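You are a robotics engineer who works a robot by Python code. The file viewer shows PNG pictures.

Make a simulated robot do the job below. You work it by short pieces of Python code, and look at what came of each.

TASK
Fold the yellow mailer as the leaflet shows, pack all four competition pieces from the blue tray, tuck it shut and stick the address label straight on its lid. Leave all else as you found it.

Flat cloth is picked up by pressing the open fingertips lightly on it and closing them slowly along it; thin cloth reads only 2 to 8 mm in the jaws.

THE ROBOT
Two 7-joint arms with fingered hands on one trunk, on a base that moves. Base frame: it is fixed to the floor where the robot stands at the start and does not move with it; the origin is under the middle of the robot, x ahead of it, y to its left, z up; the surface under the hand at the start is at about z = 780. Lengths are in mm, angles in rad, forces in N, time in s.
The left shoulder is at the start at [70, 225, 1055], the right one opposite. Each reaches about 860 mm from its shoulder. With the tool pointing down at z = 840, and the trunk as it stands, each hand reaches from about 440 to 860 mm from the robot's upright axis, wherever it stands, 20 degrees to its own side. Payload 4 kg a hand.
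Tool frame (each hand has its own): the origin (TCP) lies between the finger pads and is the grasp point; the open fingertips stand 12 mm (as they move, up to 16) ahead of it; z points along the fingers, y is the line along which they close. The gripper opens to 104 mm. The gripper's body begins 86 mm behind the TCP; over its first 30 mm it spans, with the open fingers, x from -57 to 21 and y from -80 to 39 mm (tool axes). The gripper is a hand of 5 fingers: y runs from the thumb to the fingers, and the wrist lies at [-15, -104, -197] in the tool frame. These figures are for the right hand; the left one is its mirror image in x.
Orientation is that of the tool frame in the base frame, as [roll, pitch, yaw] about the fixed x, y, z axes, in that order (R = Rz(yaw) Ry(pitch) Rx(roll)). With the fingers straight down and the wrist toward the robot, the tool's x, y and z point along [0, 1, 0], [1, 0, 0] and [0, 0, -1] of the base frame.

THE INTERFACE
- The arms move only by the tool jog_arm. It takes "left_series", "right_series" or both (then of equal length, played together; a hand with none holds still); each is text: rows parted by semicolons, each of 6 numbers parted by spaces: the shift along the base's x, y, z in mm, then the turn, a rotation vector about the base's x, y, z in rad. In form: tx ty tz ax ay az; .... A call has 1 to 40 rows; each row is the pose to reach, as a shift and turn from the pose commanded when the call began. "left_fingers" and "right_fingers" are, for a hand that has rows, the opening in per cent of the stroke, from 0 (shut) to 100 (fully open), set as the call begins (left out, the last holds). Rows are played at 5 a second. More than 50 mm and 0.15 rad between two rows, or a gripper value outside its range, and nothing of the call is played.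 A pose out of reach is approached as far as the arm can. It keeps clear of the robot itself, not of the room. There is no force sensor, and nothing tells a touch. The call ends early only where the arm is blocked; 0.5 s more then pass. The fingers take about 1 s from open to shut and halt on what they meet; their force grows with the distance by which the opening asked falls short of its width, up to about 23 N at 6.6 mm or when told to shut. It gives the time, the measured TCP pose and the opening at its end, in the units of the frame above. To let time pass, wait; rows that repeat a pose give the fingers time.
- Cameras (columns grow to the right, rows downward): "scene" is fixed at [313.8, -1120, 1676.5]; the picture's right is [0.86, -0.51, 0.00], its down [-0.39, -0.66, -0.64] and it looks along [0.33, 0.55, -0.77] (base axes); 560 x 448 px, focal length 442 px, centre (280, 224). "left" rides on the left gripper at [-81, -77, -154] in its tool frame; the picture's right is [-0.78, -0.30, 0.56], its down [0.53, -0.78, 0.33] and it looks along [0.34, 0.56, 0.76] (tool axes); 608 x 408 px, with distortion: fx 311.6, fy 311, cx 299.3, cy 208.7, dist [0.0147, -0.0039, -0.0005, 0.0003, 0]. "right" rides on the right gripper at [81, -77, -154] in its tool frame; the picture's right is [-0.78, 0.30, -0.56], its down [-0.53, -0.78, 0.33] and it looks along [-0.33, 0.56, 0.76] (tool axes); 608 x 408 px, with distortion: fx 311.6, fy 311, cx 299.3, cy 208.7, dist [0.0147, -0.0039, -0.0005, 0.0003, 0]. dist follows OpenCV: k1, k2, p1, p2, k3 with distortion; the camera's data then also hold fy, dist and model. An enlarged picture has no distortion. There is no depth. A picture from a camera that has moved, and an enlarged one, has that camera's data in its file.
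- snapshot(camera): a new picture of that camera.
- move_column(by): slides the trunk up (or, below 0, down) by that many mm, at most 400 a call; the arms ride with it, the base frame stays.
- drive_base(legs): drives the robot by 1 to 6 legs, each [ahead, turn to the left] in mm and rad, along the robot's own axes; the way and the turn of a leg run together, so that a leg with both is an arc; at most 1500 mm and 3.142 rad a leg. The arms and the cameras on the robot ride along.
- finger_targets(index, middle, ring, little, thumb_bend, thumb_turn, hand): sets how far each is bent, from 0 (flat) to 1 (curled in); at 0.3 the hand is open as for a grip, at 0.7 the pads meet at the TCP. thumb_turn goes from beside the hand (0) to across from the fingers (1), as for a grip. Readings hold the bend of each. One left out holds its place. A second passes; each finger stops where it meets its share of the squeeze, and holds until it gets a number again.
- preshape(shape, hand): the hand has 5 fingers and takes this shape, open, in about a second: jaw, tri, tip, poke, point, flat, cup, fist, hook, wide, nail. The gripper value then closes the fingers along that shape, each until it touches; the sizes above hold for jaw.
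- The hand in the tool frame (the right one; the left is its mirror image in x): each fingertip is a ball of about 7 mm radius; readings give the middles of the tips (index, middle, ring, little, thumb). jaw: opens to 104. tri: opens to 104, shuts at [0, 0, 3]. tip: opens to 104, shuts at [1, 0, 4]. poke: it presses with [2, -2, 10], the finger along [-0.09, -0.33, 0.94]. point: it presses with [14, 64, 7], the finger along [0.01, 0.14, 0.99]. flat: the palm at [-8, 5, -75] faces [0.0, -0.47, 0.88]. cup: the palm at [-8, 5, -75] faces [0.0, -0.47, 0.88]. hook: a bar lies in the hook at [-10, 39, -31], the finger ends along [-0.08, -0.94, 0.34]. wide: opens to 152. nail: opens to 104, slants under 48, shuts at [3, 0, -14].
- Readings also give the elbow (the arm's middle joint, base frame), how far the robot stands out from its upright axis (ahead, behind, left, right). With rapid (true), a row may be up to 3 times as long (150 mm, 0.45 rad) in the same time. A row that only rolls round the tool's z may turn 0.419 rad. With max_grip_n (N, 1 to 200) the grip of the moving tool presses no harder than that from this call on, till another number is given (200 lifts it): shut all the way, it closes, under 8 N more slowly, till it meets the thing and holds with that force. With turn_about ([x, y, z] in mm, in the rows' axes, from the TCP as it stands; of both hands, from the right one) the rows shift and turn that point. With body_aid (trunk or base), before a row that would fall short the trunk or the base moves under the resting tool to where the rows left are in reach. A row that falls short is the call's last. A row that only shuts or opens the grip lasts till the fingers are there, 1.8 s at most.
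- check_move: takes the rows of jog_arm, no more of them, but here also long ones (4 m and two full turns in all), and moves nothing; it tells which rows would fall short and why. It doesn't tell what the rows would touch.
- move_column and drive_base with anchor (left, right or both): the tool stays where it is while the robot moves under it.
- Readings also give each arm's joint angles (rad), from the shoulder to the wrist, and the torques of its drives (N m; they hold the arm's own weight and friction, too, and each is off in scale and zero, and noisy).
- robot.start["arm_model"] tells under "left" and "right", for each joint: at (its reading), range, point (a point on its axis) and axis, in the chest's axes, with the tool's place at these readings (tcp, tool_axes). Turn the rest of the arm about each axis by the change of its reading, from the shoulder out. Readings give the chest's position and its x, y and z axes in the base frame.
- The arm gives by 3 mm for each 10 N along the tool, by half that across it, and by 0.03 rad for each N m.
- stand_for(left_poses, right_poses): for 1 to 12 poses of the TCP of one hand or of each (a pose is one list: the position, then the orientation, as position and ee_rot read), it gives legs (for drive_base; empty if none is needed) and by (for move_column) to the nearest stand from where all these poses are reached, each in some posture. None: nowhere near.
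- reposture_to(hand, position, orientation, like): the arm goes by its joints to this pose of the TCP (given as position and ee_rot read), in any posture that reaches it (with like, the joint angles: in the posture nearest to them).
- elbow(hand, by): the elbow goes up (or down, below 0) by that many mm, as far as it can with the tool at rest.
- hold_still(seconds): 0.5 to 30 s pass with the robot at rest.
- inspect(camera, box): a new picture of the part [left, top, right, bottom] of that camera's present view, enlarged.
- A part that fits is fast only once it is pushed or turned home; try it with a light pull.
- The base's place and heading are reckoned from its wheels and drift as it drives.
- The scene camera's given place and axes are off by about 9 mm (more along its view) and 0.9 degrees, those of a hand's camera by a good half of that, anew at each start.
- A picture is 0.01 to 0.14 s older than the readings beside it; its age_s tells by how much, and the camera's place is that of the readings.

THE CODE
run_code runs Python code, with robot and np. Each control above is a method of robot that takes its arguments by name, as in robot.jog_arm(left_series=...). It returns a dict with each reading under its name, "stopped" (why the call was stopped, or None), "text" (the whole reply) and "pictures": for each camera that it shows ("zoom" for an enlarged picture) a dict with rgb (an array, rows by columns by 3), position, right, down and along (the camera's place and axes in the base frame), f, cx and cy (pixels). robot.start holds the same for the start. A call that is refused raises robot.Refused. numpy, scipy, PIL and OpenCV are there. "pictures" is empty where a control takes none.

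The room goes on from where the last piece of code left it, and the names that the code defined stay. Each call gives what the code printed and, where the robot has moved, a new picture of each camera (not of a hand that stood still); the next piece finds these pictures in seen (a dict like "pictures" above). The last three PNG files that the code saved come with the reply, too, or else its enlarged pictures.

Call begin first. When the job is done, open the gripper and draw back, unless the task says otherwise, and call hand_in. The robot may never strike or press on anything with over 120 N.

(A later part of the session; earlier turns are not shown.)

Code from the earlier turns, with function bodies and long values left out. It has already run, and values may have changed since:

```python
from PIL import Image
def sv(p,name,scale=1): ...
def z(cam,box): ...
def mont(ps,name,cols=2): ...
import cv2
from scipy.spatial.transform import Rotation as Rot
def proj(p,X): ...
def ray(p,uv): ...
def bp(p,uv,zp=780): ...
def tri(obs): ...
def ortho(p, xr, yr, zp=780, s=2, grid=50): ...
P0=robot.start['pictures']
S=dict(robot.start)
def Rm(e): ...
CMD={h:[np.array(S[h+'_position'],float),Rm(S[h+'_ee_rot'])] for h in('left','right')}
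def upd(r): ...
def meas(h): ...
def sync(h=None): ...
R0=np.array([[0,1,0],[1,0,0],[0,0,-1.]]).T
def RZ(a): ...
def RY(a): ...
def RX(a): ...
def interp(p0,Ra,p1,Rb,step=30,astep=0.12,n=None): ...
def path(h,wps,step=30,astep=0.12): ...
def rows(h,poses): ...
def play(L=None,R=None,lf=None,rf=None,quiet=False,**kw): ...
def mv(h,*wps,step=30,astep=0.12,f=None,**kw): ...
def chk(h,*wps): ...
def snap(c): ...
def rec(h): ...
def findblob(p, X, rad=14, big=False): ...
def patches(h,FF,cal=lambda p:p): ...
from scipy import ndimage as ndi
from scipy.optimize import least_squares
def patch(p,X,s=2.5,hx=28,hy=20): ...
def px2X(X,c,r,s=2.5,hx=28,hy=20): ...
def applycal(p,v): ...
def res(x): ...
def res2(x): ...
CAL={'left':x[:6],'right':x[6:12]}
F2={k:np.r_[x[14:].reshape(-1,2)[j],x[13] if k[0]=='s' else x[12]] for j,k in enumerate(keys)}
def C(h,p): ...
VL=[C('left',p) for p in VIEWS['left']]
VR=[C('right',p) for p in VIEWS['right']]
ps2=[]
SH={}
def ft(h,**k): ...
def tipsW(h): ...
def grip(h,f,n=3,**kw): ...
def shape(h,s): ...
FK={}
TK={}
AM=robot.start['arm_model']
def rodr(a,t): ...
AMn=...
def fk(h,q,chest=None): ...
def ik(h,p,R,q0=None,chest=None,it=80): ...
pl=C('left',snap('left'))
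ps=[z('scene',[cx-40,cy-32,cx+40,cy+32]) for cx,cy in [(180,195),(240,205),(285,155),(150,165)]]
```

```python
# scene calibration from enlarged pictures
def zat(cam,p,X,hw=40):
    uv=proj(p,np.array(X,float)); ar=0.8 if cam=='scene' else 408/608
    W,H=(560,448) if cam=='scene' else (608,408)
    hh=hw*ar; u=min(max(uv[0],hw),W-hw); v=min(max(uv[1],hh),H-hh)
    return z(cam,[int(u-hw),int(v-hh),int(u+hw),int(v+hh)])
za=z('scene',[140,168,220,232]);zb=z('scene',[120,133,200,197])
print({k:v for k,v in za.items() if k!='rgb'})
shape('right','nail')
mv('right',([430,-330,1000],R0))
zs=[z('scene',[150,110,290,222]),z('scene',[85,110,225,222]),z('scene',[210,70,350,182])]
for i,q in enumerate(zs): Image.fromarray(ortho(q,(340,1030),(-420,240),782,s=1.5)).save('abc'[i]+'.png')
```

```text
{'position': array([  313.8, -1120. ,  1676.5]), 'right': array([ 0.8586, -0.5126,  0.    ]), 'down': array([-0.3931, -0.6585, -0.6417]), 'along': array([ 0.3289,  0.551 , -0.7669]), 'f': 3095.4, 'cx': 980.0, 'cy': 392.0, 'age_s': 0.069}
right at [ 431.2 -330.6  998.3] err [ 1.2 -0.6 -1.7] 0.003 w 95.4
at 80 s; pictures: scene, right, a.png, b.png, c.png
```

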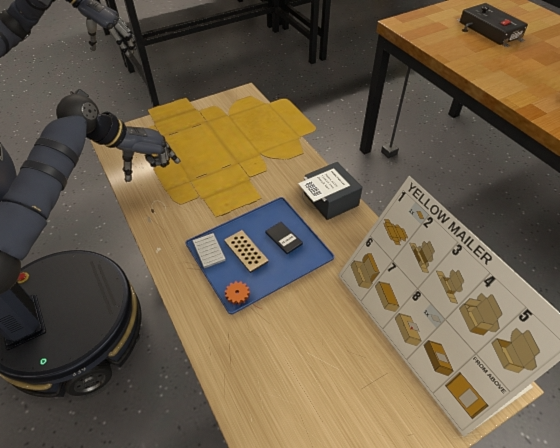

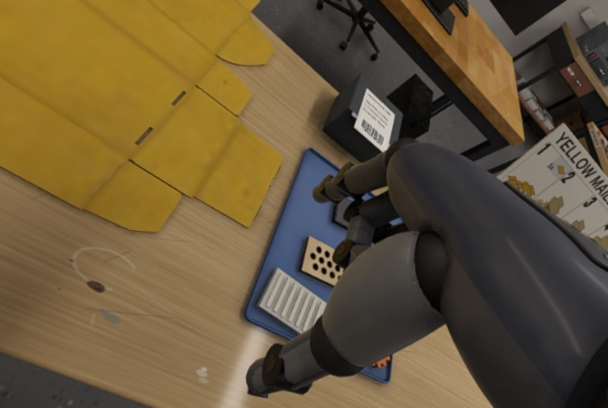

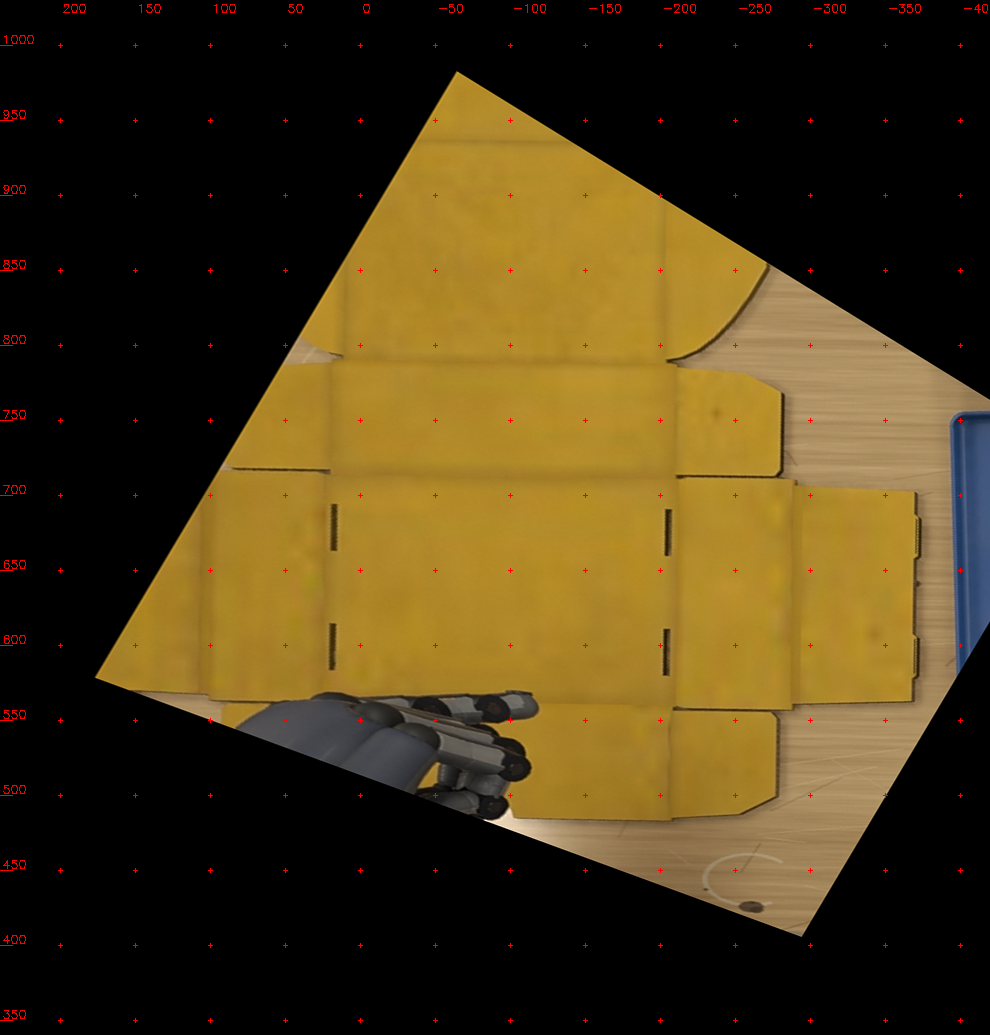

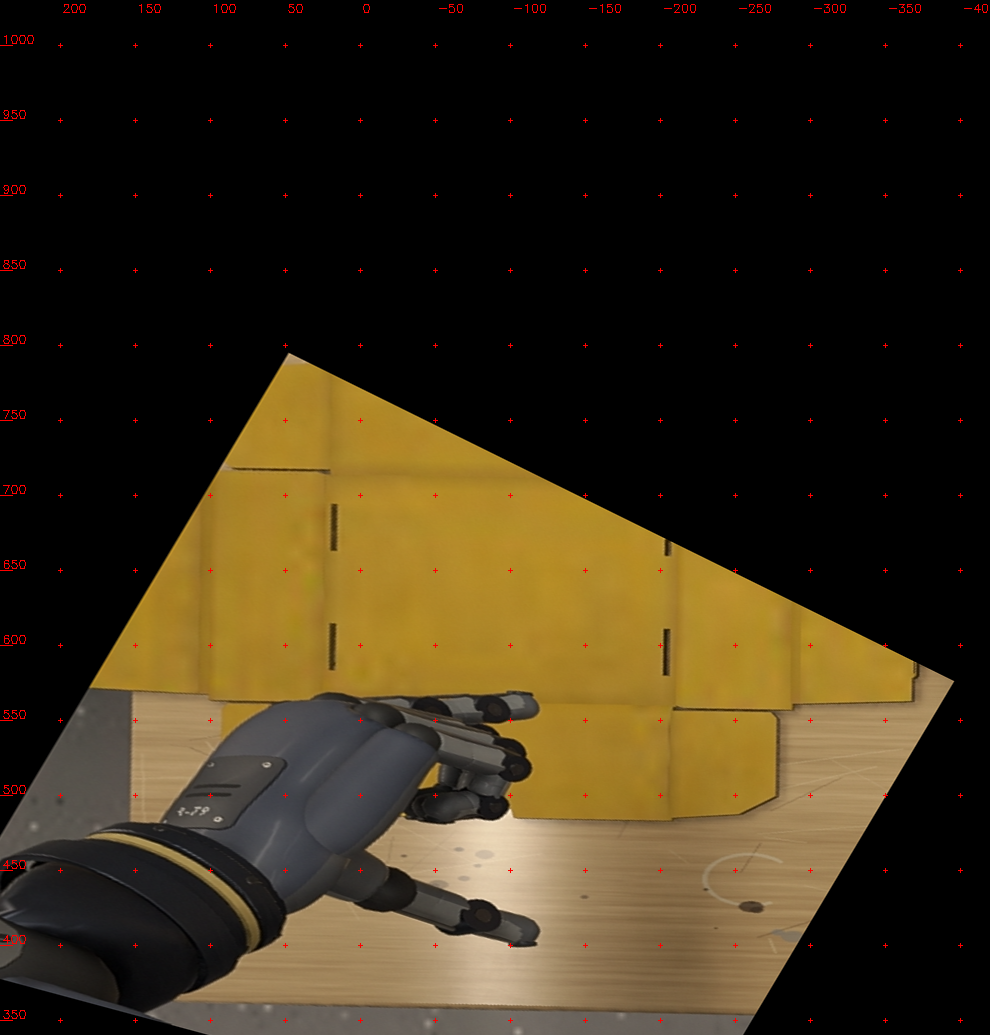

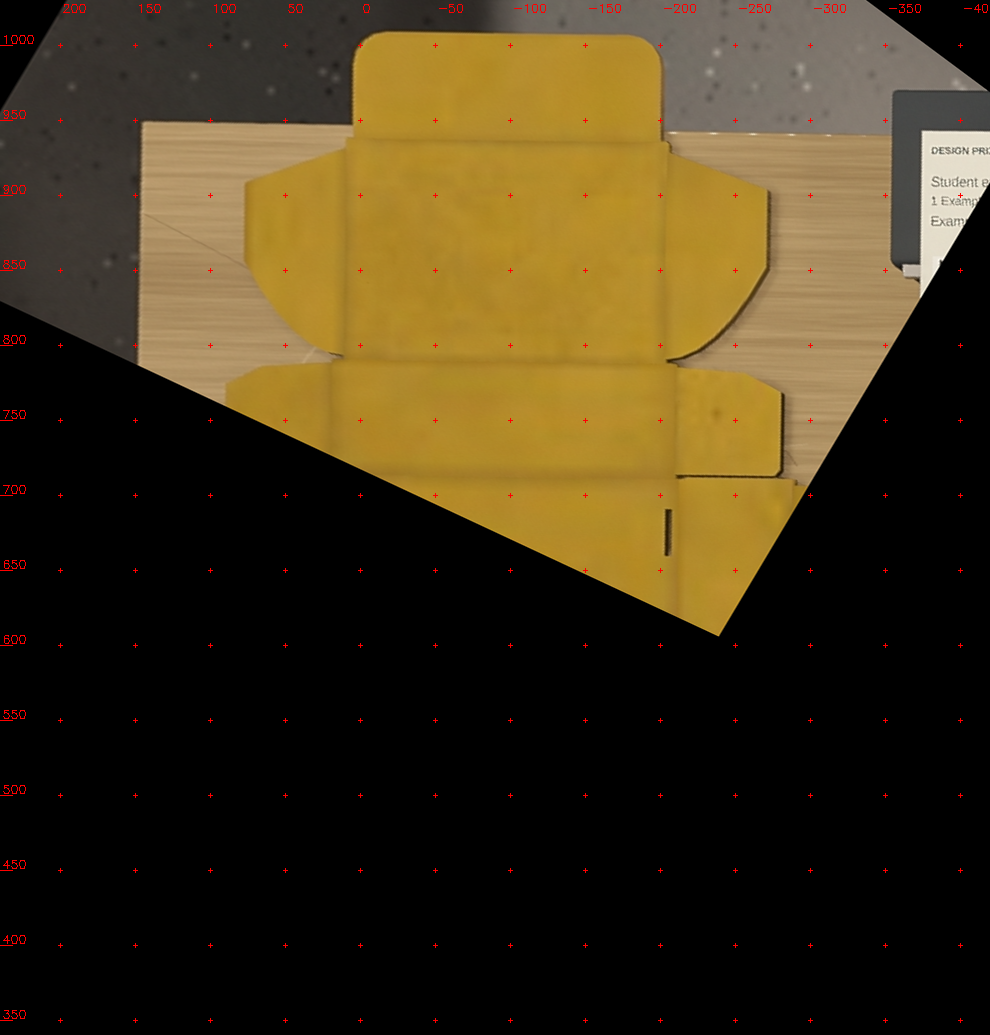

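```python
T=tipsW('right')
def o2X(c,r): return np.array([1030-(r+.5)/1.5,240-(c+.5)/1.5,782])
cor=[((668,532),F2['s1'],1),((666,652),F2['s2'],1),((334,527),F2['s3'],1),((332,647),F2['s4'],1),((751,906),F2['k5'],1),((485,854),F2['k1'],1),((437,884),F2['k2'],1),
((527,707),T[0],.6),((526,931),T[4],.6),((142,122),np.array([938,175,780.]),.4)]
ps0=P0['scene']
def rs(v):
    q=applycal(ps0,v)
    return np.r_[np.concatenate([w*(proj(q,X)-proj(ps0,o2X(*c)))/.3 for c,X,w in cor]),v[:3]/9,v[3:]/.016]
so=least_squares(rs,np.zeros(6),x_scale=[1,1,1,.002,.002,.002]);print(so.x,so.fun.round(1))
CAL['scene']=so.x
def cam(c): return C(c,snap(c))
def Z(c,X,hw=40,p=None):
    p=p or cam(c); return C(c,zat(c,p,X,hw))
# ---- box model: u ahead, v left, w up; origin at the middle of the base, mid-thickness
BOX=dict(x=624.7,y=-71.8,yaw=-0.95,z=781.0)
ANG=dict(F=2,B=1,L=0,T=0,eFL=0,eFR=0,eBL=0,eBR=0,dL=0,dR=0,oL=1,oR=1,sL=0,sR=0,iL=0,iR=0)
def H(R=np.eye(3),t=(0,0,0)):
    M=np.eye(4);M[:3,:3]=R;M[:3,3]=t;return M
def child(par,org,dirdeg,ang): # local x runs away from the hinge, local z is the inside face
    return par@H(RZ(dirdeg),(org[0],org[1],0))@H(RY(-ang))
def rect(l,w): return [(0,w),(l,w),(l,-w),(0,-w)]
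def frames(A=None,B=None):
    A={**ANG,**(A or {})};B={**BOX,**(B or {})}
    f={};b=H(RZ(B['yaw']),(B['x'],B['y'],B['z']));f['base']=b
    f['F']=child(b,(-76,0),180,A['F']);f['B']=child(b,(76,0),0,A['B']);f['L']=child(f['B'],(77,0),0,A['L']);f['T']=child(f['L'],(149,0),0,A['T'])
    f['eFL']=child(f['F'],(0,-117),-90,A['eFL']);f['eFR']=child(f['F'],(0,117),90,A['eFR'])
    f['eBL']=child(f['B'],(0,117),90,A['eBL']);f['eBR']=child(f['B'],(0,-117),-90,A['eBR'])
    f['dL']=child(f['L'],(0,109),90,A['dL']);f['dR']=child(f['L'],(0,-109),-90,A['dR'])
    for s,g in(('L',1),('R',-1)):
        f['o'+s]=child(b,(0,119.5*g),90*g,A['o'+s]);f['s'+s]=child(f['o'+s],(78.5,0),0,A['s'+s]);f['i'+s]=child(f['s'+s],(6,0),0,A['i'+s])
    return f
ear=[(0,2),(69,2),(72,5),(72,59),(46,72),(0,75)];dust=[(0,3),(20,9),(40,25),(57,49),(68,66),(68,116),(0,141)]
POLY=dict(base=[(-76,119.5),(76,119.5),(76,-119.5),(-76,-119.5)],F=rect(77,117),B=rect(77,117),L=rect(149,109),T=[(0,105),(55,105),(68,98),(73,85),(73,-85),(68,-98),(55,-105),(0,-105)],
 eFL=ear,eBR=ear,eFR=[(a,-b) for a,b in ear],eBL=[(a,-b) for a,b in ear],dR=dust,dL=[(a,-b) for a,b in dust])
for s in 'LR': POLY['o'+s]=rect(78.5,77.5);POLY['s'+s]=rect(6,71);POLY['i'+s]=rect(76,71)
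def P3(name,pts,A=None,B=None,f=None):
    f=f or frames(A,B);pts=np.atleast_2d(np.array(pts,float))
    if pts.shape[1]==2: pts=np.c_[pts,np.zeros(len(pts))]
    return pts@f[name][:3,:3].T+f[name][:3,3]
def W(u,v,w=0): return P3('base',[(u,v,w)])[0]
def overlay(p,A=None,B=None,only=None,col=(0,255,255)):
    im=np.ascontiguousarray(np.asarray(p['rgb']).astype(np.uint8));f=frames(A,B)
    polys=[(k,v) for k,v in POLY.items() if not only or k in only]+[('base',[(a*40.2-16,b*113.9),(a*40.2+16,b*113.9)]) for a in(1,-1) for b in(1,-1)]
    for k,v in polys:
        X=P3(k,v,f=f);X=np.vstack([np.linspace(a,b,8) for a,b in zip(X,np.roll(X,-1,0))]);uv=proj(p,X)
        if np.abs(uv).max()<9000: cv2.polylines(im,[(uv*16).astype(np.int32)],True,col,1,cv2.LINE_AA,4)
    return im
mont([overlay(C('scene',zs[0])),overlay(C('scene',zs[2])),overlay(VL[5]),overlay(VR[4])],'a.png')
```

```text
[-1.25639148e+01 -5.94372411e+00 -1.05982319e+01  3.27031839e-04
 -4.50467419e-03  2.40342466e-03] [ 0.2  0.4  0.9  0.5 -0.3 -0.2  0.4 -0.4 -0.   0.3 -0.  -0.4  0.3  0.2
 -0.7 -0.2 -0.7 -0.6 -1.4  0.2 -1.4 -0.7 -1.2  0.  -0.3  0.2]
at 80 s; pictures: a.png
```

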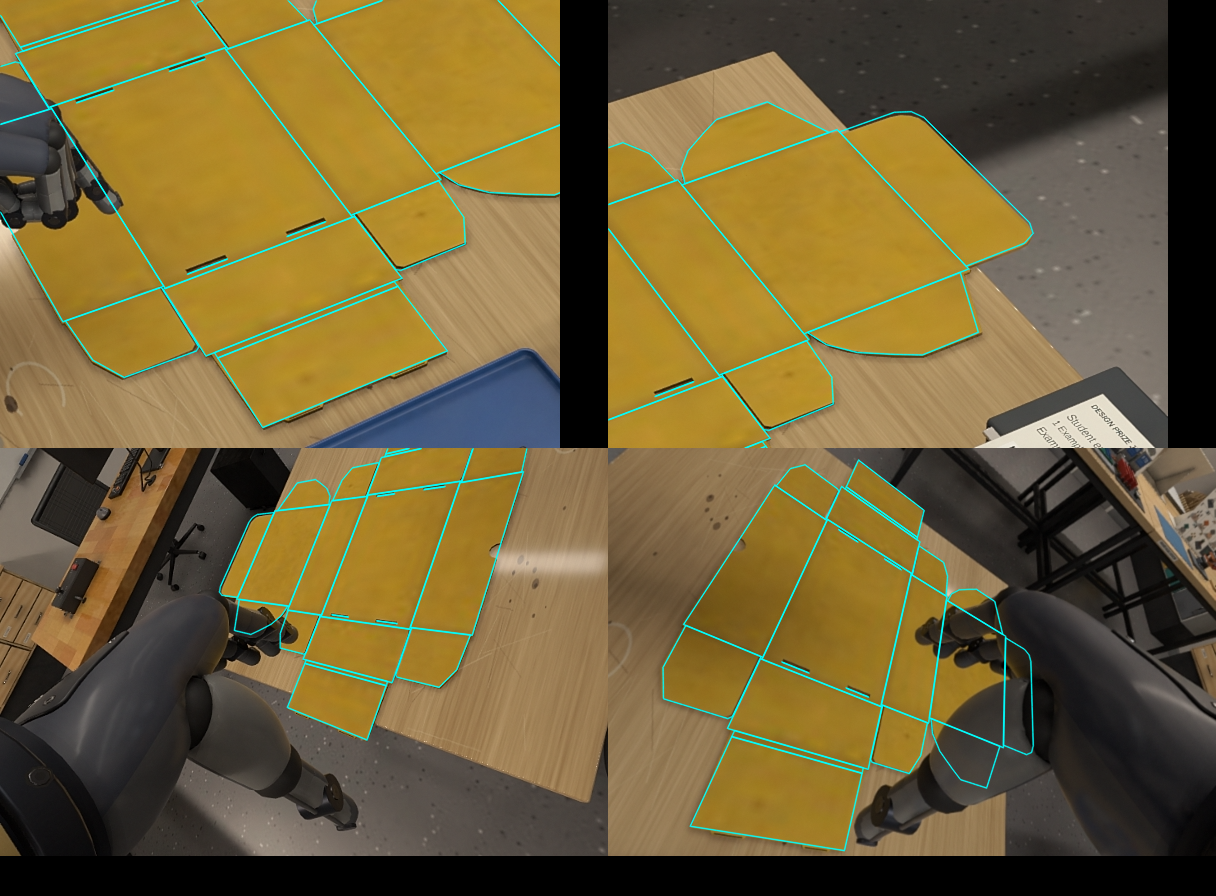

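```python
def wrench(h,tau0):
    a,Q,pts,axs=fk(h,S[h+'_joint angles']);J=np.cross(axs,a-pts)/1000
    dt=np.array(S[h+'_joint torques'])-tau0
    return -np.linalg.lstsq(J,dt,rcond=None)[0]
def probe(h,d,n,stop=None,show=(0,1,4)):
    tau0=np.array(S[h+'_joint torques']);d=np.array(d,float)
    for i in range(n):
        mv(h,CMD[h][0]+d,quiet=True);Fv=wrench(h,tau0)
        print(i,'cmd',CMD[h][0].round(1),'err',(meas(h)[0]-CMD[h][0]).round(1),'F',Fv.round(1),'tipz',tipsW(h)[list(show),2].round(1))
        if stop and -Fv@d/np.linalg.norm(d)>stop: break
RL=RZ(-80)@R0
chk('left',(W(20,50,120),RL),(W(20,50,10),RL))
mv('left',(W(20,50,120),RL),f=75)
mv('left',W(20,50,24));mv('left',W(20,50,20))
print(tipsW('left').round(1))
probe('left',[0,0,-1],12,stop=7)
```

```text
every row is in reach
left fingertips at the last pose, as now bent (base frame): [[649.0, -81.0, 788.0], [666.0, -79.0, 787.0], [683.0, -77.0, 791.0], [697.0, -71.0, 810.0], [635.0, 35.0, 789.0]]
left at [645.4 -23.1 901. ] err [-0.1 -1.   0. ] 0.008 w 77.0
left at [643.7 -23.7 804.5] err [-1.8 -1.6 -0.5] 0.010 w 77.0
left at [645.4 -23.  800.8] err [-0.1 -0.9 -0.2] 0.010 w 77.0
[[648.  -69.1 796.7]
 [664.3 -65.8 796.8]
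 [681.  -64.6 801.4]
 [695.7 -62.2 815.3]
 [637.   22.7 797.1]]
0 cmd [645.5 -22.1 800. ] err [ 0.1 -1.  -1.4] F [ 0.3 -0.1 -0.3] tipz [794.5 794.6 794.9]
1 cmd [645.5 -22.1 799. ] err [ 0.1 -1.  -0.5] F [ 1.2 -1.  -1.1] tipz [794.4 794.5 794.8]
2 cmd [645.5 -22.1 798. ] err [-1.1 -0.7  0.9] F [ 1.2 -1.3 -0.8] tipz [794.8 794.9 795.2]
3 cmd [645.5 -22.1 797. ] err [-0.6 -1.6 -0.1] F [ 0.2  0.1 -0.1] tipz [792.8 792.9 793.2]
4 cmd [645.5 -22.1 796. ] err [-0.5 -1.7  0.7] F [ 0.2 -0.1 -0.6] tipz [792.6 792.7 793. ]
5 cmd [645.5 -22.1 795. ] err [-1.  -2.   0.6] F [ 0.3  0.  -0.2] tipz [791.5 791.6 791.9]
6 cmd [645.5 -22.1 794. ] err [-0.9 -2.2  1.1] F [ 0.4 -0.1  1.1] tipz [791.1 791.2 791.3]
7 cmd [645.5 -22.1 793. ] err [ 0.8 -1.9  1. ] F [ 0.6 -0.2  3.1] tipz [790.1 790.2 790.1]
8 cmd [645.5 -22.1 792. ] err [ 1.1 -1.6  1.9] F [ 0.2 -0.3  3. ] tipz [789.9 790.1 790.1]
9 cmd [645.5 -22.1 791. ] err [ 0.6 -1.6  2.7] F [ 2.4 -1.4  4.3] tipz [789.8 790.  789.8]
10 cmd [645.5 -22.1 790. ] err [ 0.6 -1.9  3.6] F [0.9 0.2 6. ] tipz [789.8 790.  789.6]
11 cmd [645.5 -22.1 789. ] err [ 0.7 -2.   4.6] F [ 1.6 -0.3  5.7] tipz [789.8 790.  789.6]
at 92 s; pictures: scene, left
```

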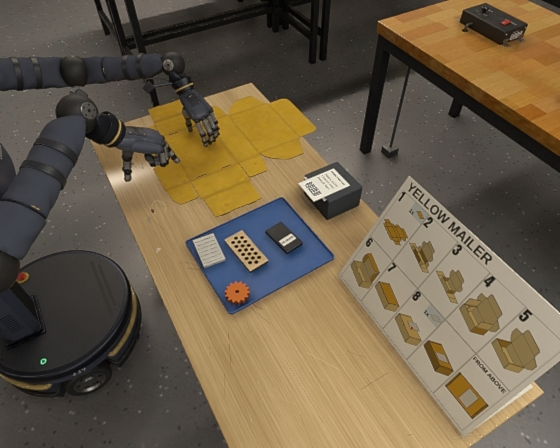

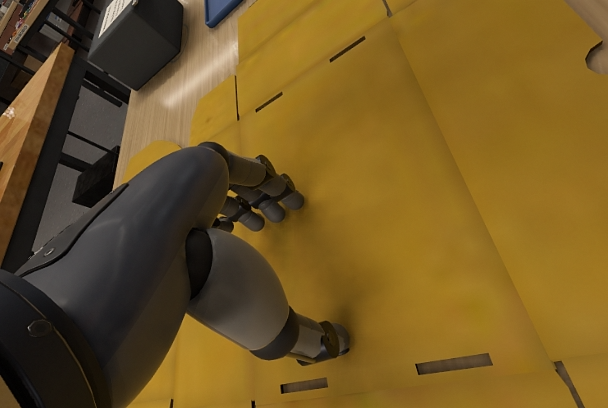

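```python
mv('left',CMD['left'][0]+[0,0,-1.5],quiet=True)
grip('right',42,n=5);print(S['right_fingertips'])
ft('right',index=0.92);upd(robot.hold_still(seconds=1));print(S['right_fingertips'],S['right_bend'])
TH=np.array(S['right_fingertips'][4])
def at(X,R,off): return (np.array(X,float)-R@np.array(off,float),R)
Rs=RX(0)@R0
chk('right',at(W(-178,-75,120),Rs,TH),at(W(-178,-75,10),Rs,TH))
mv('right',at(W(-178,-75,120),Rs,TH));mv('right',at(W(-178,-75,24),Rs,TH));mv('right',at(W(-178,-75,16),Rs,TH))
probe('right',[0,0,-1],11,stop=3)
X=tipsW('right')[4]
mont([Z('scene',X+[20,0,10],40),Z('right',X+[15,0,0],100)],'a.png')
```

```text
[[1.0, 28.6, -14.1], [-8.8, -3.8, -47.3], [-25.9, -6.8, -55.3], [-36.4, -8.2, -61.9], [0.8, -28.5, -15.2]]
[[4.7, -14.6, -42.0], [-8.8, -3.8, -47.3], [-25.9, -6.8, -55.3], [-36.4, -8.2, -61.9], [0.8, -28.5, -15.2]] [0.91, 0.93, 0.95, 0.96, 0.41, 1.0]
every row is in reach
right fingertips at the last pose, as now bent (base frame): [[460.0, -140.0, 817.0], [470.0, -154.0, 822.0], [467.0, -170.0, 830.0], [466.0, -181.0, 837.0], [445.0, -144.0, 790.0]]
right at [ 475.1 -144.3  883.1] err [ 1.1  0.3 -2.7] 0.003 w 17.0
right at [ 474.1 -145.1  789.1] err [ 0.1 -0.5 -0.7] 0.001 w 17.0
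right at [ 474.9 -145.3  782.3] err [ 0.9 -0.7  0.5] 0.004 w 17.0
0 cmd [ 474.  -144.6  780.8] err [ 1.  -0.1  0.3] F [-0.8 -0.2  1.6] tipz [824.7 828.4 796.2]
1 cmd [ 474.  -144.6  779.8] err [1.1 0.8 0.9] F [-0.2 -0.3  0.7] tipz [824.3 828.  795.8]
2 cmd [ 474.  -144.6  778.8] err [ 0.1 -0.8  0.2] F [-1.2 -1.6  1.8] tipz [822.6 826.3 794.1]
3 cmd [ 474.  -144.6  777.8] err [ 0.8 -0.5  0.8] F [ 0.2 -0.3  0.3] tipz [822.2 825.9 793.7]
4 cmd [ 474.  -144.6  776.8] err [ 0.2 -1.3 -1. ] F [-1.1 -1.2  1.5] tipz [819.4 823.1 790.9]
5 cmd [ 474.  -144.6  775.8] err [ 0.5 -0.7 -0.9] F [ 0.1 -0.   0.5] tipz [818.5 822.2 790. ]
6 cmd [ 474.  -144.6  774.8] err [ 1.  -1.1 -0.7] F [-1.4 -1.8  2. ] tipz [817.7 821.4 789.2]
7 cmd [ 474.  -144.6  773.8] err [1.6 0.  0.2] F [-0.4 -0.3  0.4] tipz [817.6 821.3 789.1]
8 cmd [ 474.  -144.6  772.8] err [ 0.9 -1.1  1.8] F [-1.5 -1.4  2.2] tipz [818.2 821.9 789.9]
9 cmd [ 474.  -144.6  771.8] err [ 0.9 -1.1  2.8] F [-1.1  0.4  4.6] tipz [818.2 821.9 789.9]
at 108 s; pictures: scene, right, a.png
```

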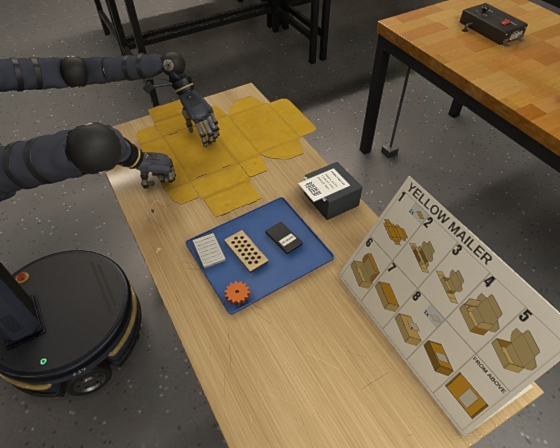

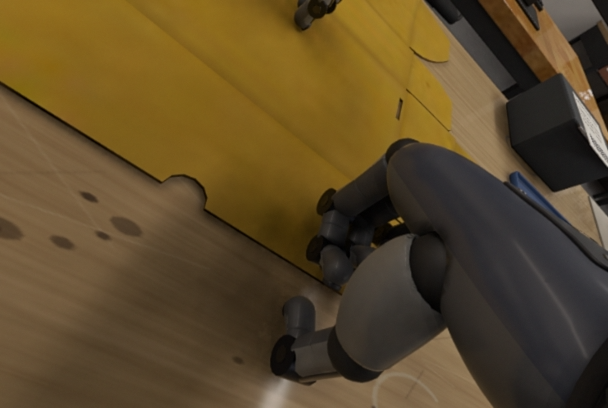

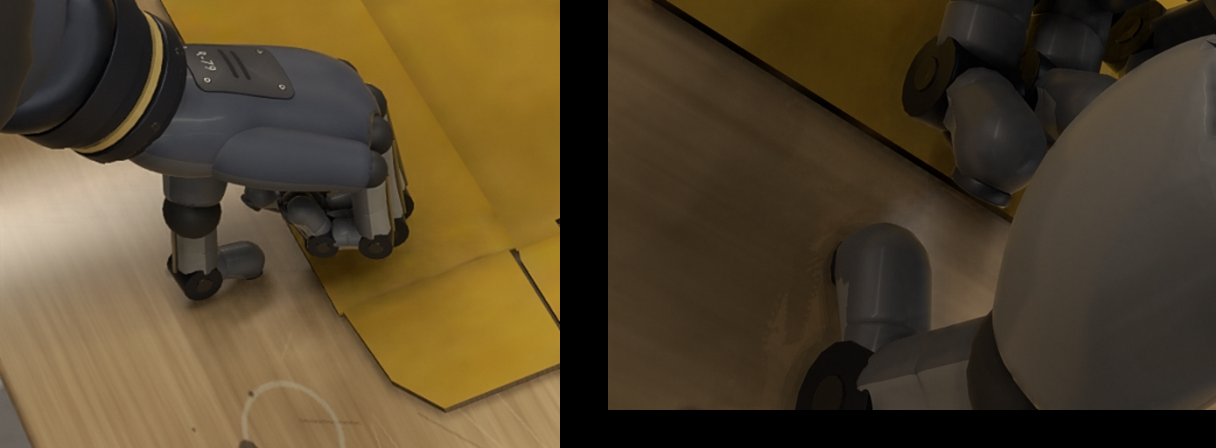

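```python
mv('right',CMD['right'][0]+[0,0,1.0],quiet=True)
mv('right',CMD['right'][0]+[10,0,0],quiet=True,step=5)
ps=[]
for k in range(4):
    probe('right',[2.5,0,0],2,show=(4,))
    X=tipsW('right')[4];print(X.round(1));ps.append(Z('right',X+[5,0,0],70))
mont(ps,'a.png')
```

```text
0 cmd [ 486.5 -144.6  772.8] err [ 0.9 -0.7  0.9] F [-0.5 -0.7  1.2] tipz [789.]
1 cmd [ 489.  -144.6  772.8] err [ 1.6 -0.8  0.3] F [-0.4 -0.7  0.7] tipz [788.4]
[ 460.3 -144.   788.4]
0 cmd [ 491.5 -144.6  772.8] err [0.1 0.2 1.1] F [ 1.2  2.6 -2.7] tipz [789.3]
1 cmd [ 494.  -144.6  772.8] err [-0.6 -0.1  1.5] F [-2.2  0.6 -0.8] tipz [787.9]
[ 464.  -143.6  787.9]
0 cmd [ 496.5 -144.6  772.8] err [-2.  -1.3  2.6] F [-0.7  1.3 -0.4] tipz [789.2]
1 cmd [ 499.  -144.6  772.8] err [-2.3 -0.5  0. ] F [-1.4 -0.5 -0. ] tipz [786.6]
[ 465.5 -143.8  786.6]
0 cmd [ 501.5 -144.6  772.8] err [-2.3 -1.2  1.3] F [-1.3 -0.3 -0. ] tipz [787.1]
1 cmd [ 504.  -144.6  772.8] err [-1.8 -0.2  1.9] F [-1.8 -0.8  2.7] tipz [787.7]
[ 471.3 -145.1  787.7]
at 113 s; pictures: scene, right, a.png
```

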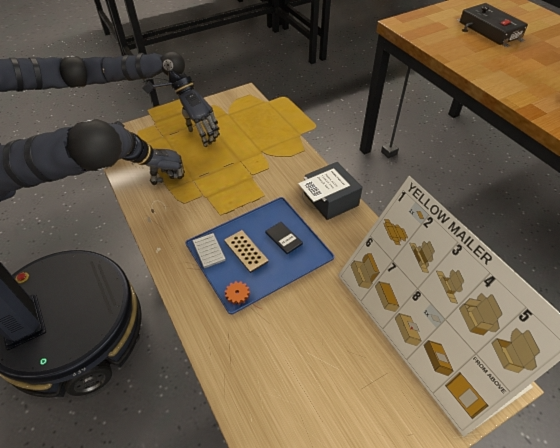

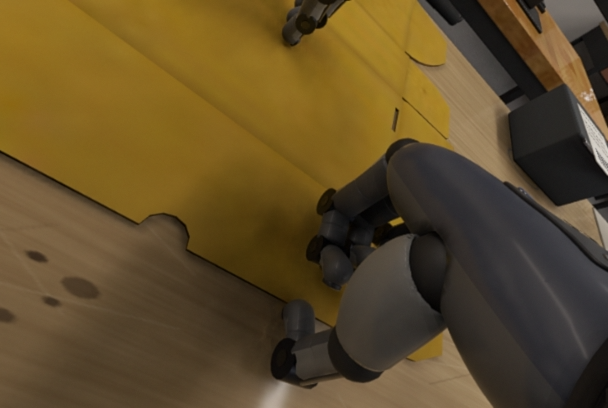

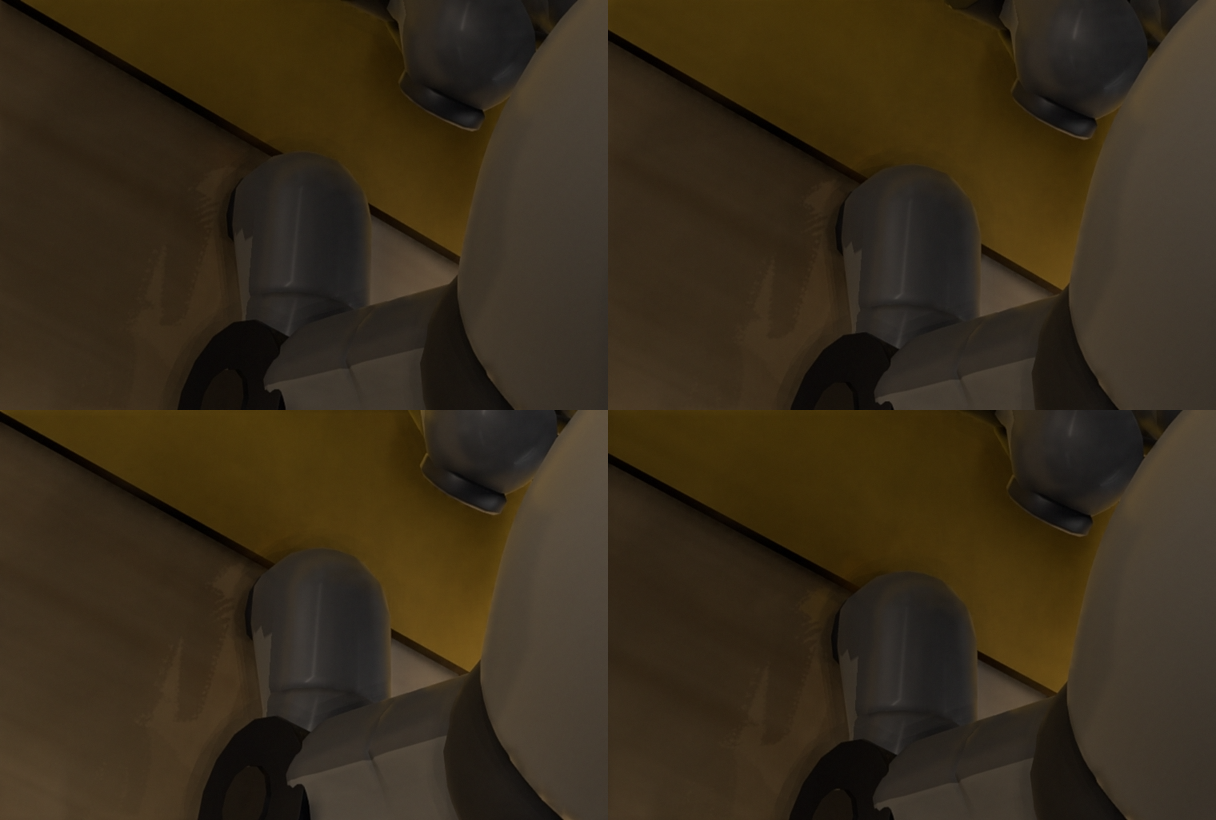

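```python
ps=[]
for k in range(2):
    probe('right',[0.7,0,2.5],2,show=(4,))
    X=tipsW('right')[4];print(X.round(1));ps.append(Z('right',X+[5,0,0],70));ps.append(Z('scene',X+[10,-20,0],35))
mont(ps,'a.png')
```

```text
0 cmd [ 504.7 -144.6  775.3] err [-0.7 -1.7 -0.6] F [ 3.1  2.  -6.7] tipz [788.3]
1 cmd [ 505.4 -144.6  777.8] err [-2.1 -0.3 -1.3] F [ 3.6  1.7 -7. ] tipz [790.]
[ 472.3 -143.7  790. ]
0 cmd [ 506.1 -144.6  780.3] err [-0.3 -2.4 -0.4] F [-0.6  0.1 -0.2] tipz [793.4]
1 cmd [ 506.8 -144.6  782.8] err [-1.1 -2.4 -1.1] F [-0.1 -0.3 -0. ] tipz [795.2]
[ 474.7 -145.8  795.2]
at 116 s; pictures: scene, right, a.png
```

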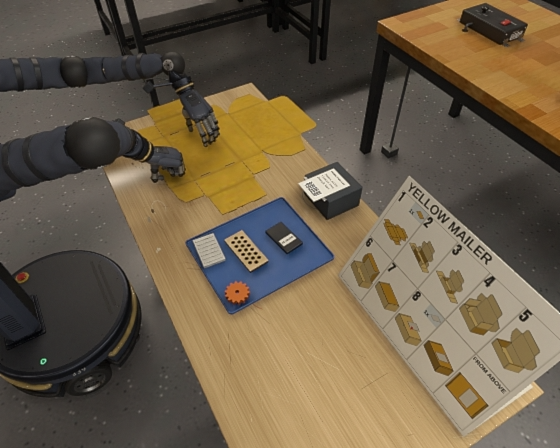

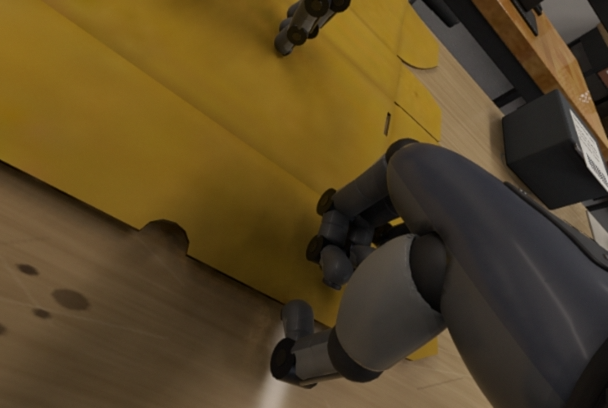

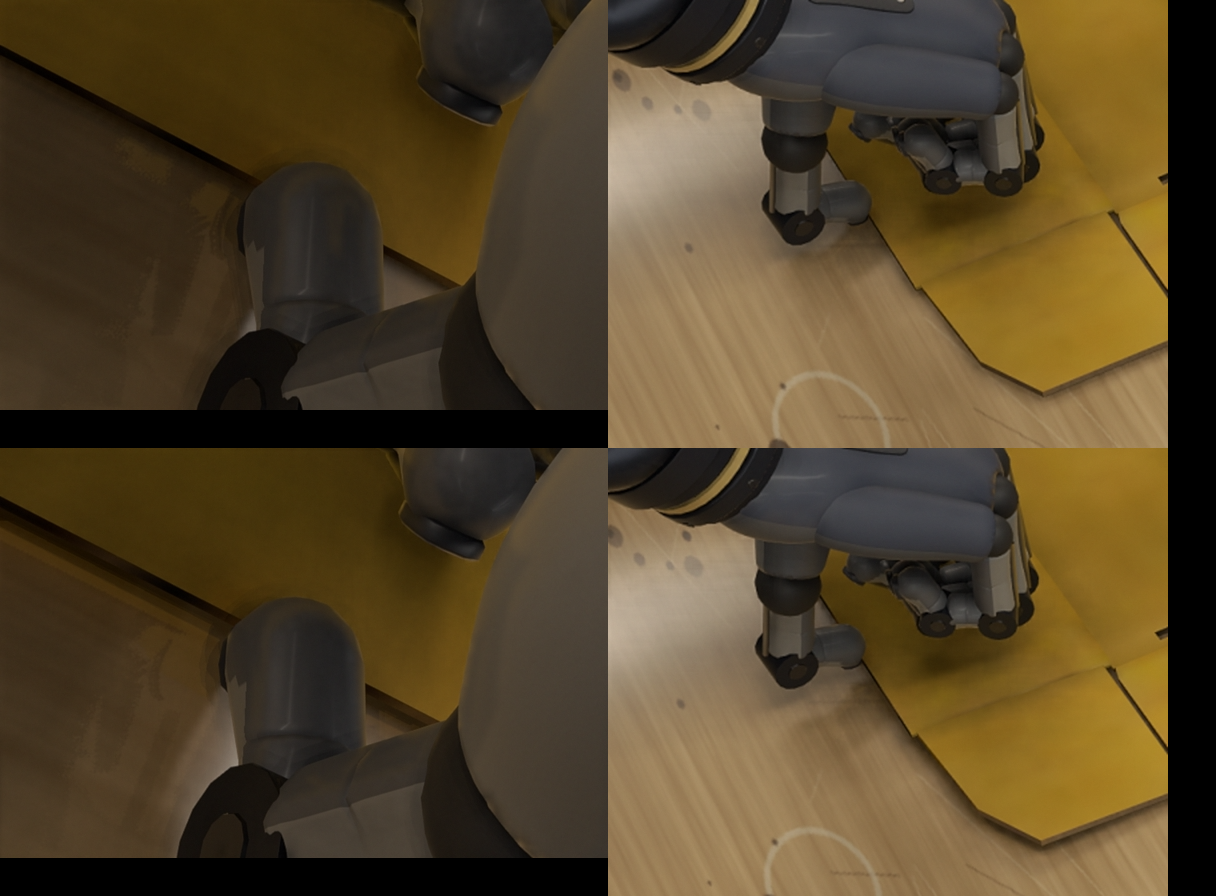

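```python
def slots(ps,rad=22,upd_=True,verbose=True):
    pts=[]
    for p in ps:
        for a in(1,-1):
            for b in(1,-1):
                X=W(40.2*a,113.9*b,1);s=3
                im=ortho(p,(X[0]-16-rad,X[0]+16+rad),(X[1]-rad,X[1]+rad),X[2],s=s,grid=0).astype(float)
                if (im.sum(2)==0).mean()>.35: continue
                yel=(im[...,0]+im[...,1])/2-im[...,2];m=(yel<0.55*np.median(yel))
                lab,n=ndi.label(m)
                for j in range(1,n+1):
                    rr,cc=np.nonzero(lab==j)
                    if len(rr)<300 or rr.min()==0 or cc.min()==0 or rr.max()==m.shape[0]-1 or cc.max()==m.shape[1]-1: continue
                    ev=np.sqrt(12*np.linalg.eigvalsh(np.cov(rr,cc)))/s
                    if 27<ev[1]<37 and ev[0]<8: pts.append((40.2*a,113.9*b,X[0]+16+rad-(rr.mean()+.5)/s,X[1]+rad-(cc.mean()+.5)/s))
    pts=np.array(pts)
    if len(set(map(tuple,pts[:,:2])) if len(pts) else [])<2: print('too few slots',pts); return
    fn=lambda v:(pts[:,:2]@RZ(v[2])[:2,:2].T+v[:2]-pts[:,2:]).ravel()
    so=least_squares(fn,[BOX['x'],BOX['y'],BOX['yaw']])
    if verbose: print('box',so.x.round(1),'n',len(pts),'res',np.abs(so.fun).max().round(1))
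    if upd_: BOX.update(x=so.x[0],y=so.x[1],yaw=so.x[2])
slots([cam('left'),cam('right'),Z('scene',W(0,0),60)])
def toB(X): 
    b=frames()['base'];return (np.array(X)-b[:3,3])@b[:3,:3]
tb=toB(tipsW('right')[4]);print(tb)
# edge in the nail's notch
a0=7.0
def edgeF(a): return np.array([-76-77*np.cos(np.radians(a)),0,77*np.sin(np.radians(a))])
Bm=frames()['base'][:3,:3];p0=CMD['right'][0].copy()
mv('right',*[p0+Bm@(edgeF(a)-edgeF(a0)) for a in np.arange(10,41,3)])
X=tipsW('right')[4]
mont([Z('right',X+[5,0,0],70),Z('scene',X+[10,-20,0],45)],'a.png')
```

```text
box [634.6 -69.8   1.3] n 8 res 2.1
[-161.54050349  -72.45954979   14.24814834]
right at [ 525.5 -146.2  823.2] err [ 1.3 -1.9  0.3] 0.003 w 17.2
at 118 s; pictures: scene, right, a.png
```

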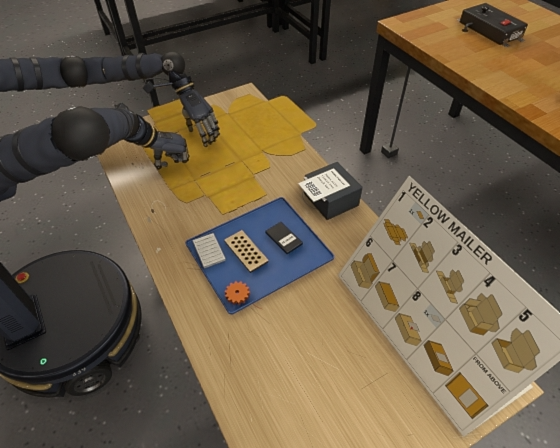

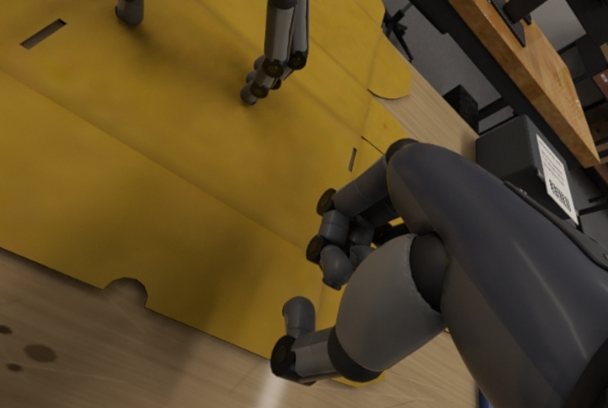

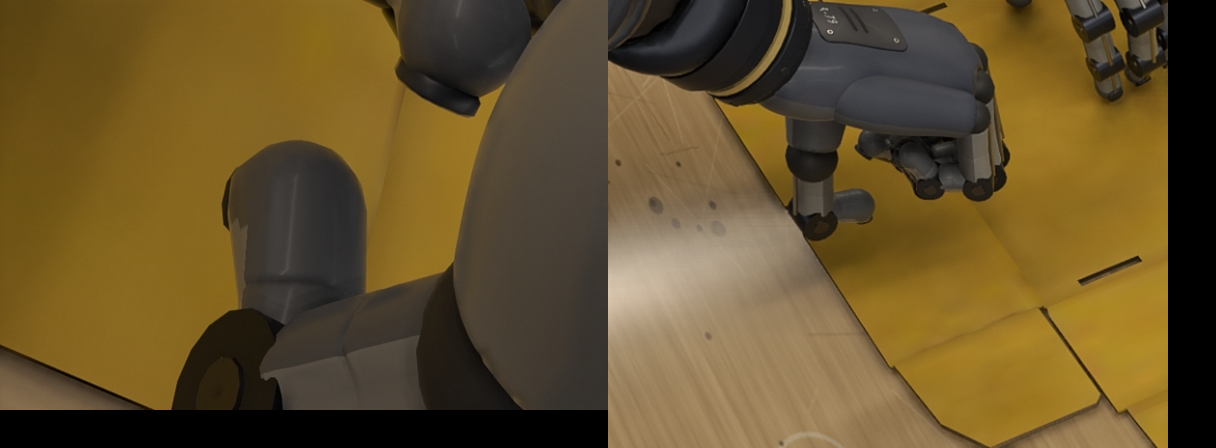

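```python
pl=cam('left');pr=cam('right');zs_=Z('scene',W(-60,-40),60)
slots([pl,pr,zs_])
za=Z('scene',W(-130,-150),32)
mont([overlay(pl),overlay(pr),overlay(za),overlay(Z('right',W(-150,-10),90))],'a.png')
```

```text
box [635.1 -69.9   1.1] n 8 res 1.4
at 118 s; pictures: a.png
```

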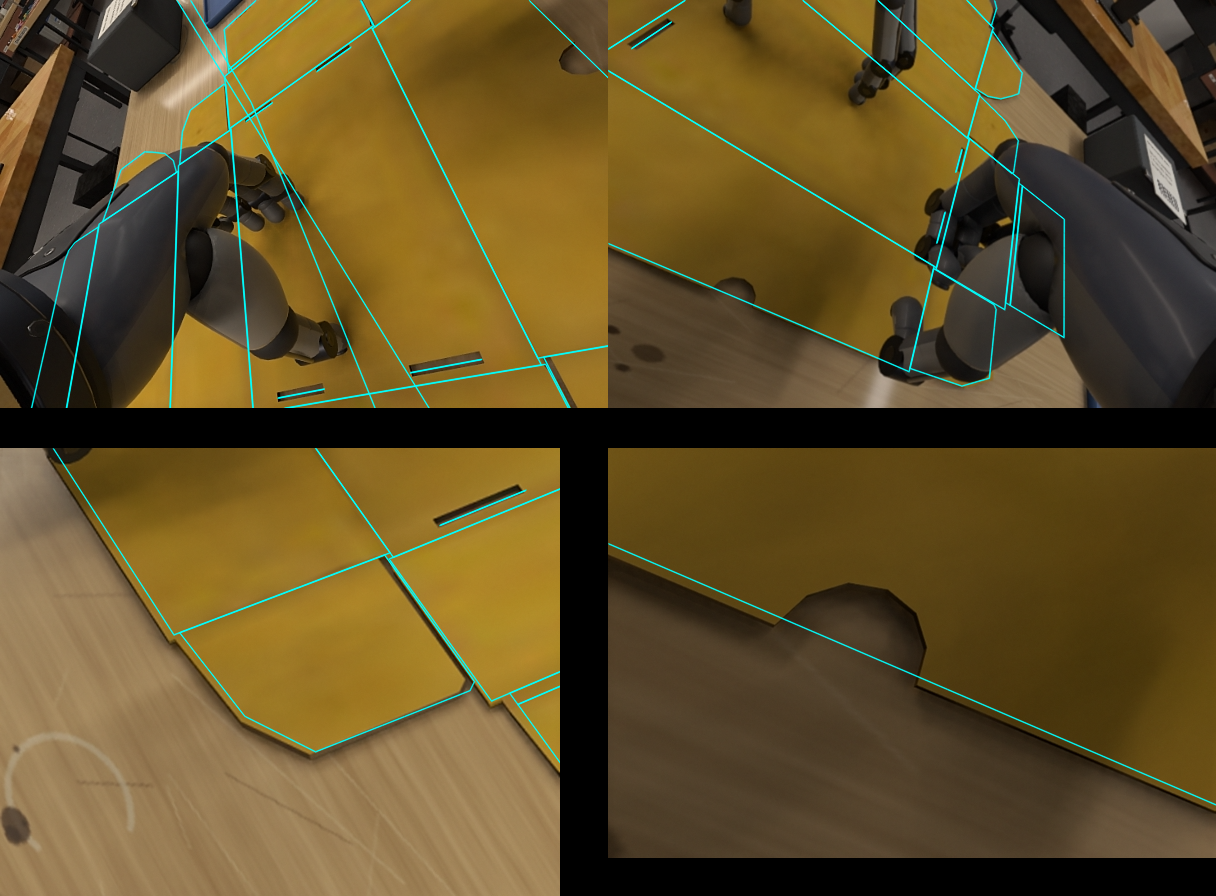

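```python
POLY['F']=rect(78.5,117);ANG['F']=3.5
print(S['left_position'],CMD['left'][0],toB(tipsW('left')).round(1))
probe('left',[0,0,-1],3)
OFFR=np.array([0,0,0.])
mv('right',at(W(-180,-35,45),Rs,TH));mv('right',at(W(-175,-35,14),Rs,TH));mv('right',at(W(-172,-35,8.0),Rs,TH),step=3)
print(toB(tipsW('right')[4]))
probe('right',[2,0,0],7,show=(4,));print(toB(tipsW('right')[4]),S['right_fingertips'][4])
slots([cam('left'),cam('right')]);print(toB(tipsW('right')[4]))
X=tipsW('right')[4]
mont([Z('right',X+[5,0,0],70),Z('scene',X+[10,-20,0],32)],'a.png')
```

```text
[645.2, -23.6, 794.2] [645.5262443  -22.13847014 787.5       ] [[12.4  1.4  9.7]
 [28.9  2.8  9.8]
 [45.6  3.7 14.3]
 [60.2  5.8 28.3]
 [ 4.5 92.4  9.5]]
0 cmd [645.5 -22.1 786.5] err [-0.3 -1.6  7.7] F [-0.6  1.   3.1] tipz [790.7 790.8 790.5]
1 cmd [645.5 -22.1 785.5] err [-0.2 -1.5  8.7] F [-0.8  0.1  3.3] tipz [790.7 790.8 790.5]
2 cmd [645.5 -22.1 784.5] err [-0.3 -1.8  9.6] F [0.5 0.7 4.9] tipz [790.7 791.7 790.3]
right at [ 485.  -110.3  811.6] err [ 0.7 -1.3  0.8] 0.005 w 17.2
right at [ 484.2 -111.   807.3] err [-5.1 -2.1 27.5] 0.003 w 17.2
STOPPED None t: 120.5
left_position: [646.2, -24.5, 793.6]
left_ee_rot: [3.131, -0.006, 0.176]
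left_width: 75.6
left_shape: jaw
left_bend: [0.41, 0.41, 0.4, 0.41, 0.41, 0.99]
left_fingertips: [[-5.7, 44.3, 3.8], [11.1, 45.0, 3.0], [27.5, 47.4, -0.6], [42.3, 47.7, -14.5], [0.9, -46.8, 3.3]]
left_joint angles: [1.239, 0.136, -1.051, 0.904, 1.471, -1.234, -0.803]
left_joint torques: [11.32, 0.23, 1.78, 1.11, -0.4
Traceback (most recent call last):
  File "code21", line 6, in <module>
    mv('right',at(W(-180,-35,45),Rs,TH));mv('right',at(W(-175,-35,14),Rs,TH));mv('right',at(W(-172,-35,8.0),Rs,TH),step=3)
                                         ~~^^^^^^^^^^^^^^^^^^^^^^^^^^^^^^^^^^
  File "code4", line 59, in mv
    return play(L=P,lf=f,**kw) if h=='left' else play(R=P,rf=f,**kw)
                                                 ~~~~^^^^^^^^^^^^^^^
  File "code4", line 55, in play
    print('STOPPED',r['stopped'],r['text'][:400]); sync(); raise RuntimeError('stopped')
                                                           ^^^^^^^^^^^^^^^^^^^^^^^^^^^^^
RuntimeError: stopped
at 121 s; pictures: scene, right
```

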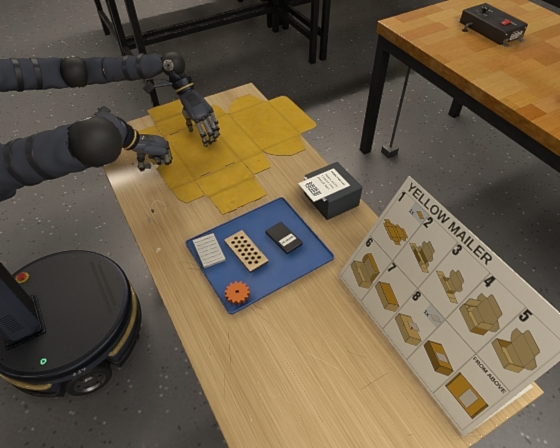

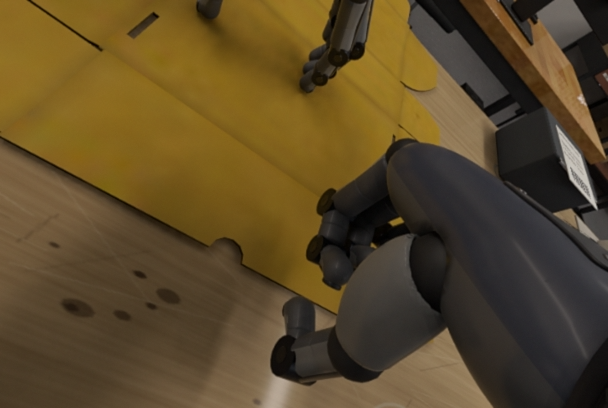

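```python
CMD['left']=[np.array([645.5262443,-22.13847014,784.5]),RL]
print(S['text'])
for h in('left','right'): print(robot.check_move(**{h+'_series':'0 0 0 0 0 0'})['text'],tipsW(h).round(1))
print(robot.check_move(right_series='0 0 -30 0 0 0')['text'])
```

```text
t: 120.5
left_position: [646.2, -24.5, 793.6]
left_ee_rot: [3.131, -0.006, 0.176]
left_width: 75.6
left_shape: jaw
left_bend: [0.41, 0.41, 0.4, 0.41, 0.41, 0.99]
left_fingertips: [[-5.7, 44.3, 3.8], [11.1, 45.0, 3.0], [27.5, 47.4, -0.6], [42.3, 47.7, -14.5], [0.9, -46.8, 3.3]]
left_joint angles: [1.239, 0.136, -1.051, 0.904, 1.471, -1.234, -0.803]
left_joint torques: [11.32, 0.23, 1.78, 1.11, -0.42, -0.34, -0.09]
left_elbow: [386.3, 251.9, 958.2]
right_position: [484.2, -111.0, 807.3]
right_ee_rot: [3.14, 0.002, 1.571]
right_width: 17.2
right_shape: fingers
right_bend: [0.92, 0.93, 0.95, 0.96, 0.41, 1.0]
right_fingertips: [[5.1, -13.7, -43.6], [-8.8, -3.8, -47.3], [-25.9, -6.8, -55.3], [-36.4, -8.2, -61.9], [0.9, -29.9, -14.5]]
right_joint angles: [-1.152, 2.566, 0.922, 2.185, 0.906, -1.103, 1.841]
right_joint torques: [14.01, -0.4, 6.1, -1.03, -0.79, 0.03, 0.08]
right_elbow: [338.5, -391.9, 1162.8]
right hand out of reach, approached as far as the arm can: row 1 (row 1: joint 1, 2 at its end (1 is at the shoulder); short by 12.0 mm and 0.0 rad)
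right joints allow a turn about the tool's z of: [0.0, -0.873]
trunk travel left (down, up): [-550.0, 390.0]
robot x, y, heading: [-1.3, 0.2, -0.001]
stands out: [711.0, 270.0, 334.0, 468.0]
chest position: [-0.8, 0.9, 1054.8]
chest axes: [[1.0, 0.0, 0.0014], [0.0, 1.0, 0.0], [-0.0014, 0.0, 1.0]]
every row is in reach
left fingertips at the last pose, as now bent (base frame): [[647.0, -68.0, 781.0], [664.0, -65.0, 782.0], [680.0, -64.0, 785.0], [696.0, -63.0, 800.0], [638.0, 24.0, 782.0]] [[648.4 -69.1 790.2]
 [665.  -66.9 791.1]
 [681.6 -66.3 794.9]
 [696.1 -63.9 808.9]
 [638.9  21.7 789.8]]
every row is in reach
right fingertips at the last pose, as now bent (base frame): [[471.0, -106.0, 850.0], [481.0, -120.0, 854.0], [478.0, -136.0, 862.0], [477.0, -147.0, 869.0], [455.0, -109.0, 822.0]] [[ 470.4 -105.8  850.9]
 [ 480.3 -119.7  854.6]
 [ 477.3 -136.8  862.6]
 [ 475.9 -147.3  869.3]
 [ 454.3 -110.1  821.8]]
right hand would fall short: row 1 (row 1: joint 1, 2 at its end (1 is at the shoulder); short by 27.0 mm and 0.0 rad; another posture of the arm reaches the last pose; with body_aid the robot looks for a place from which the rows are in reach)
right fingertips at the last pose, as now bent (base frame): [[471.0, -106.0, 820.0], [481.0, -120.0, 824.0], [478.0, -136.0, 832.0], [477.0, -147.0, 839.0], [455.0, -109.0, 792.0]]
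at 121 s; pictures: scene
```

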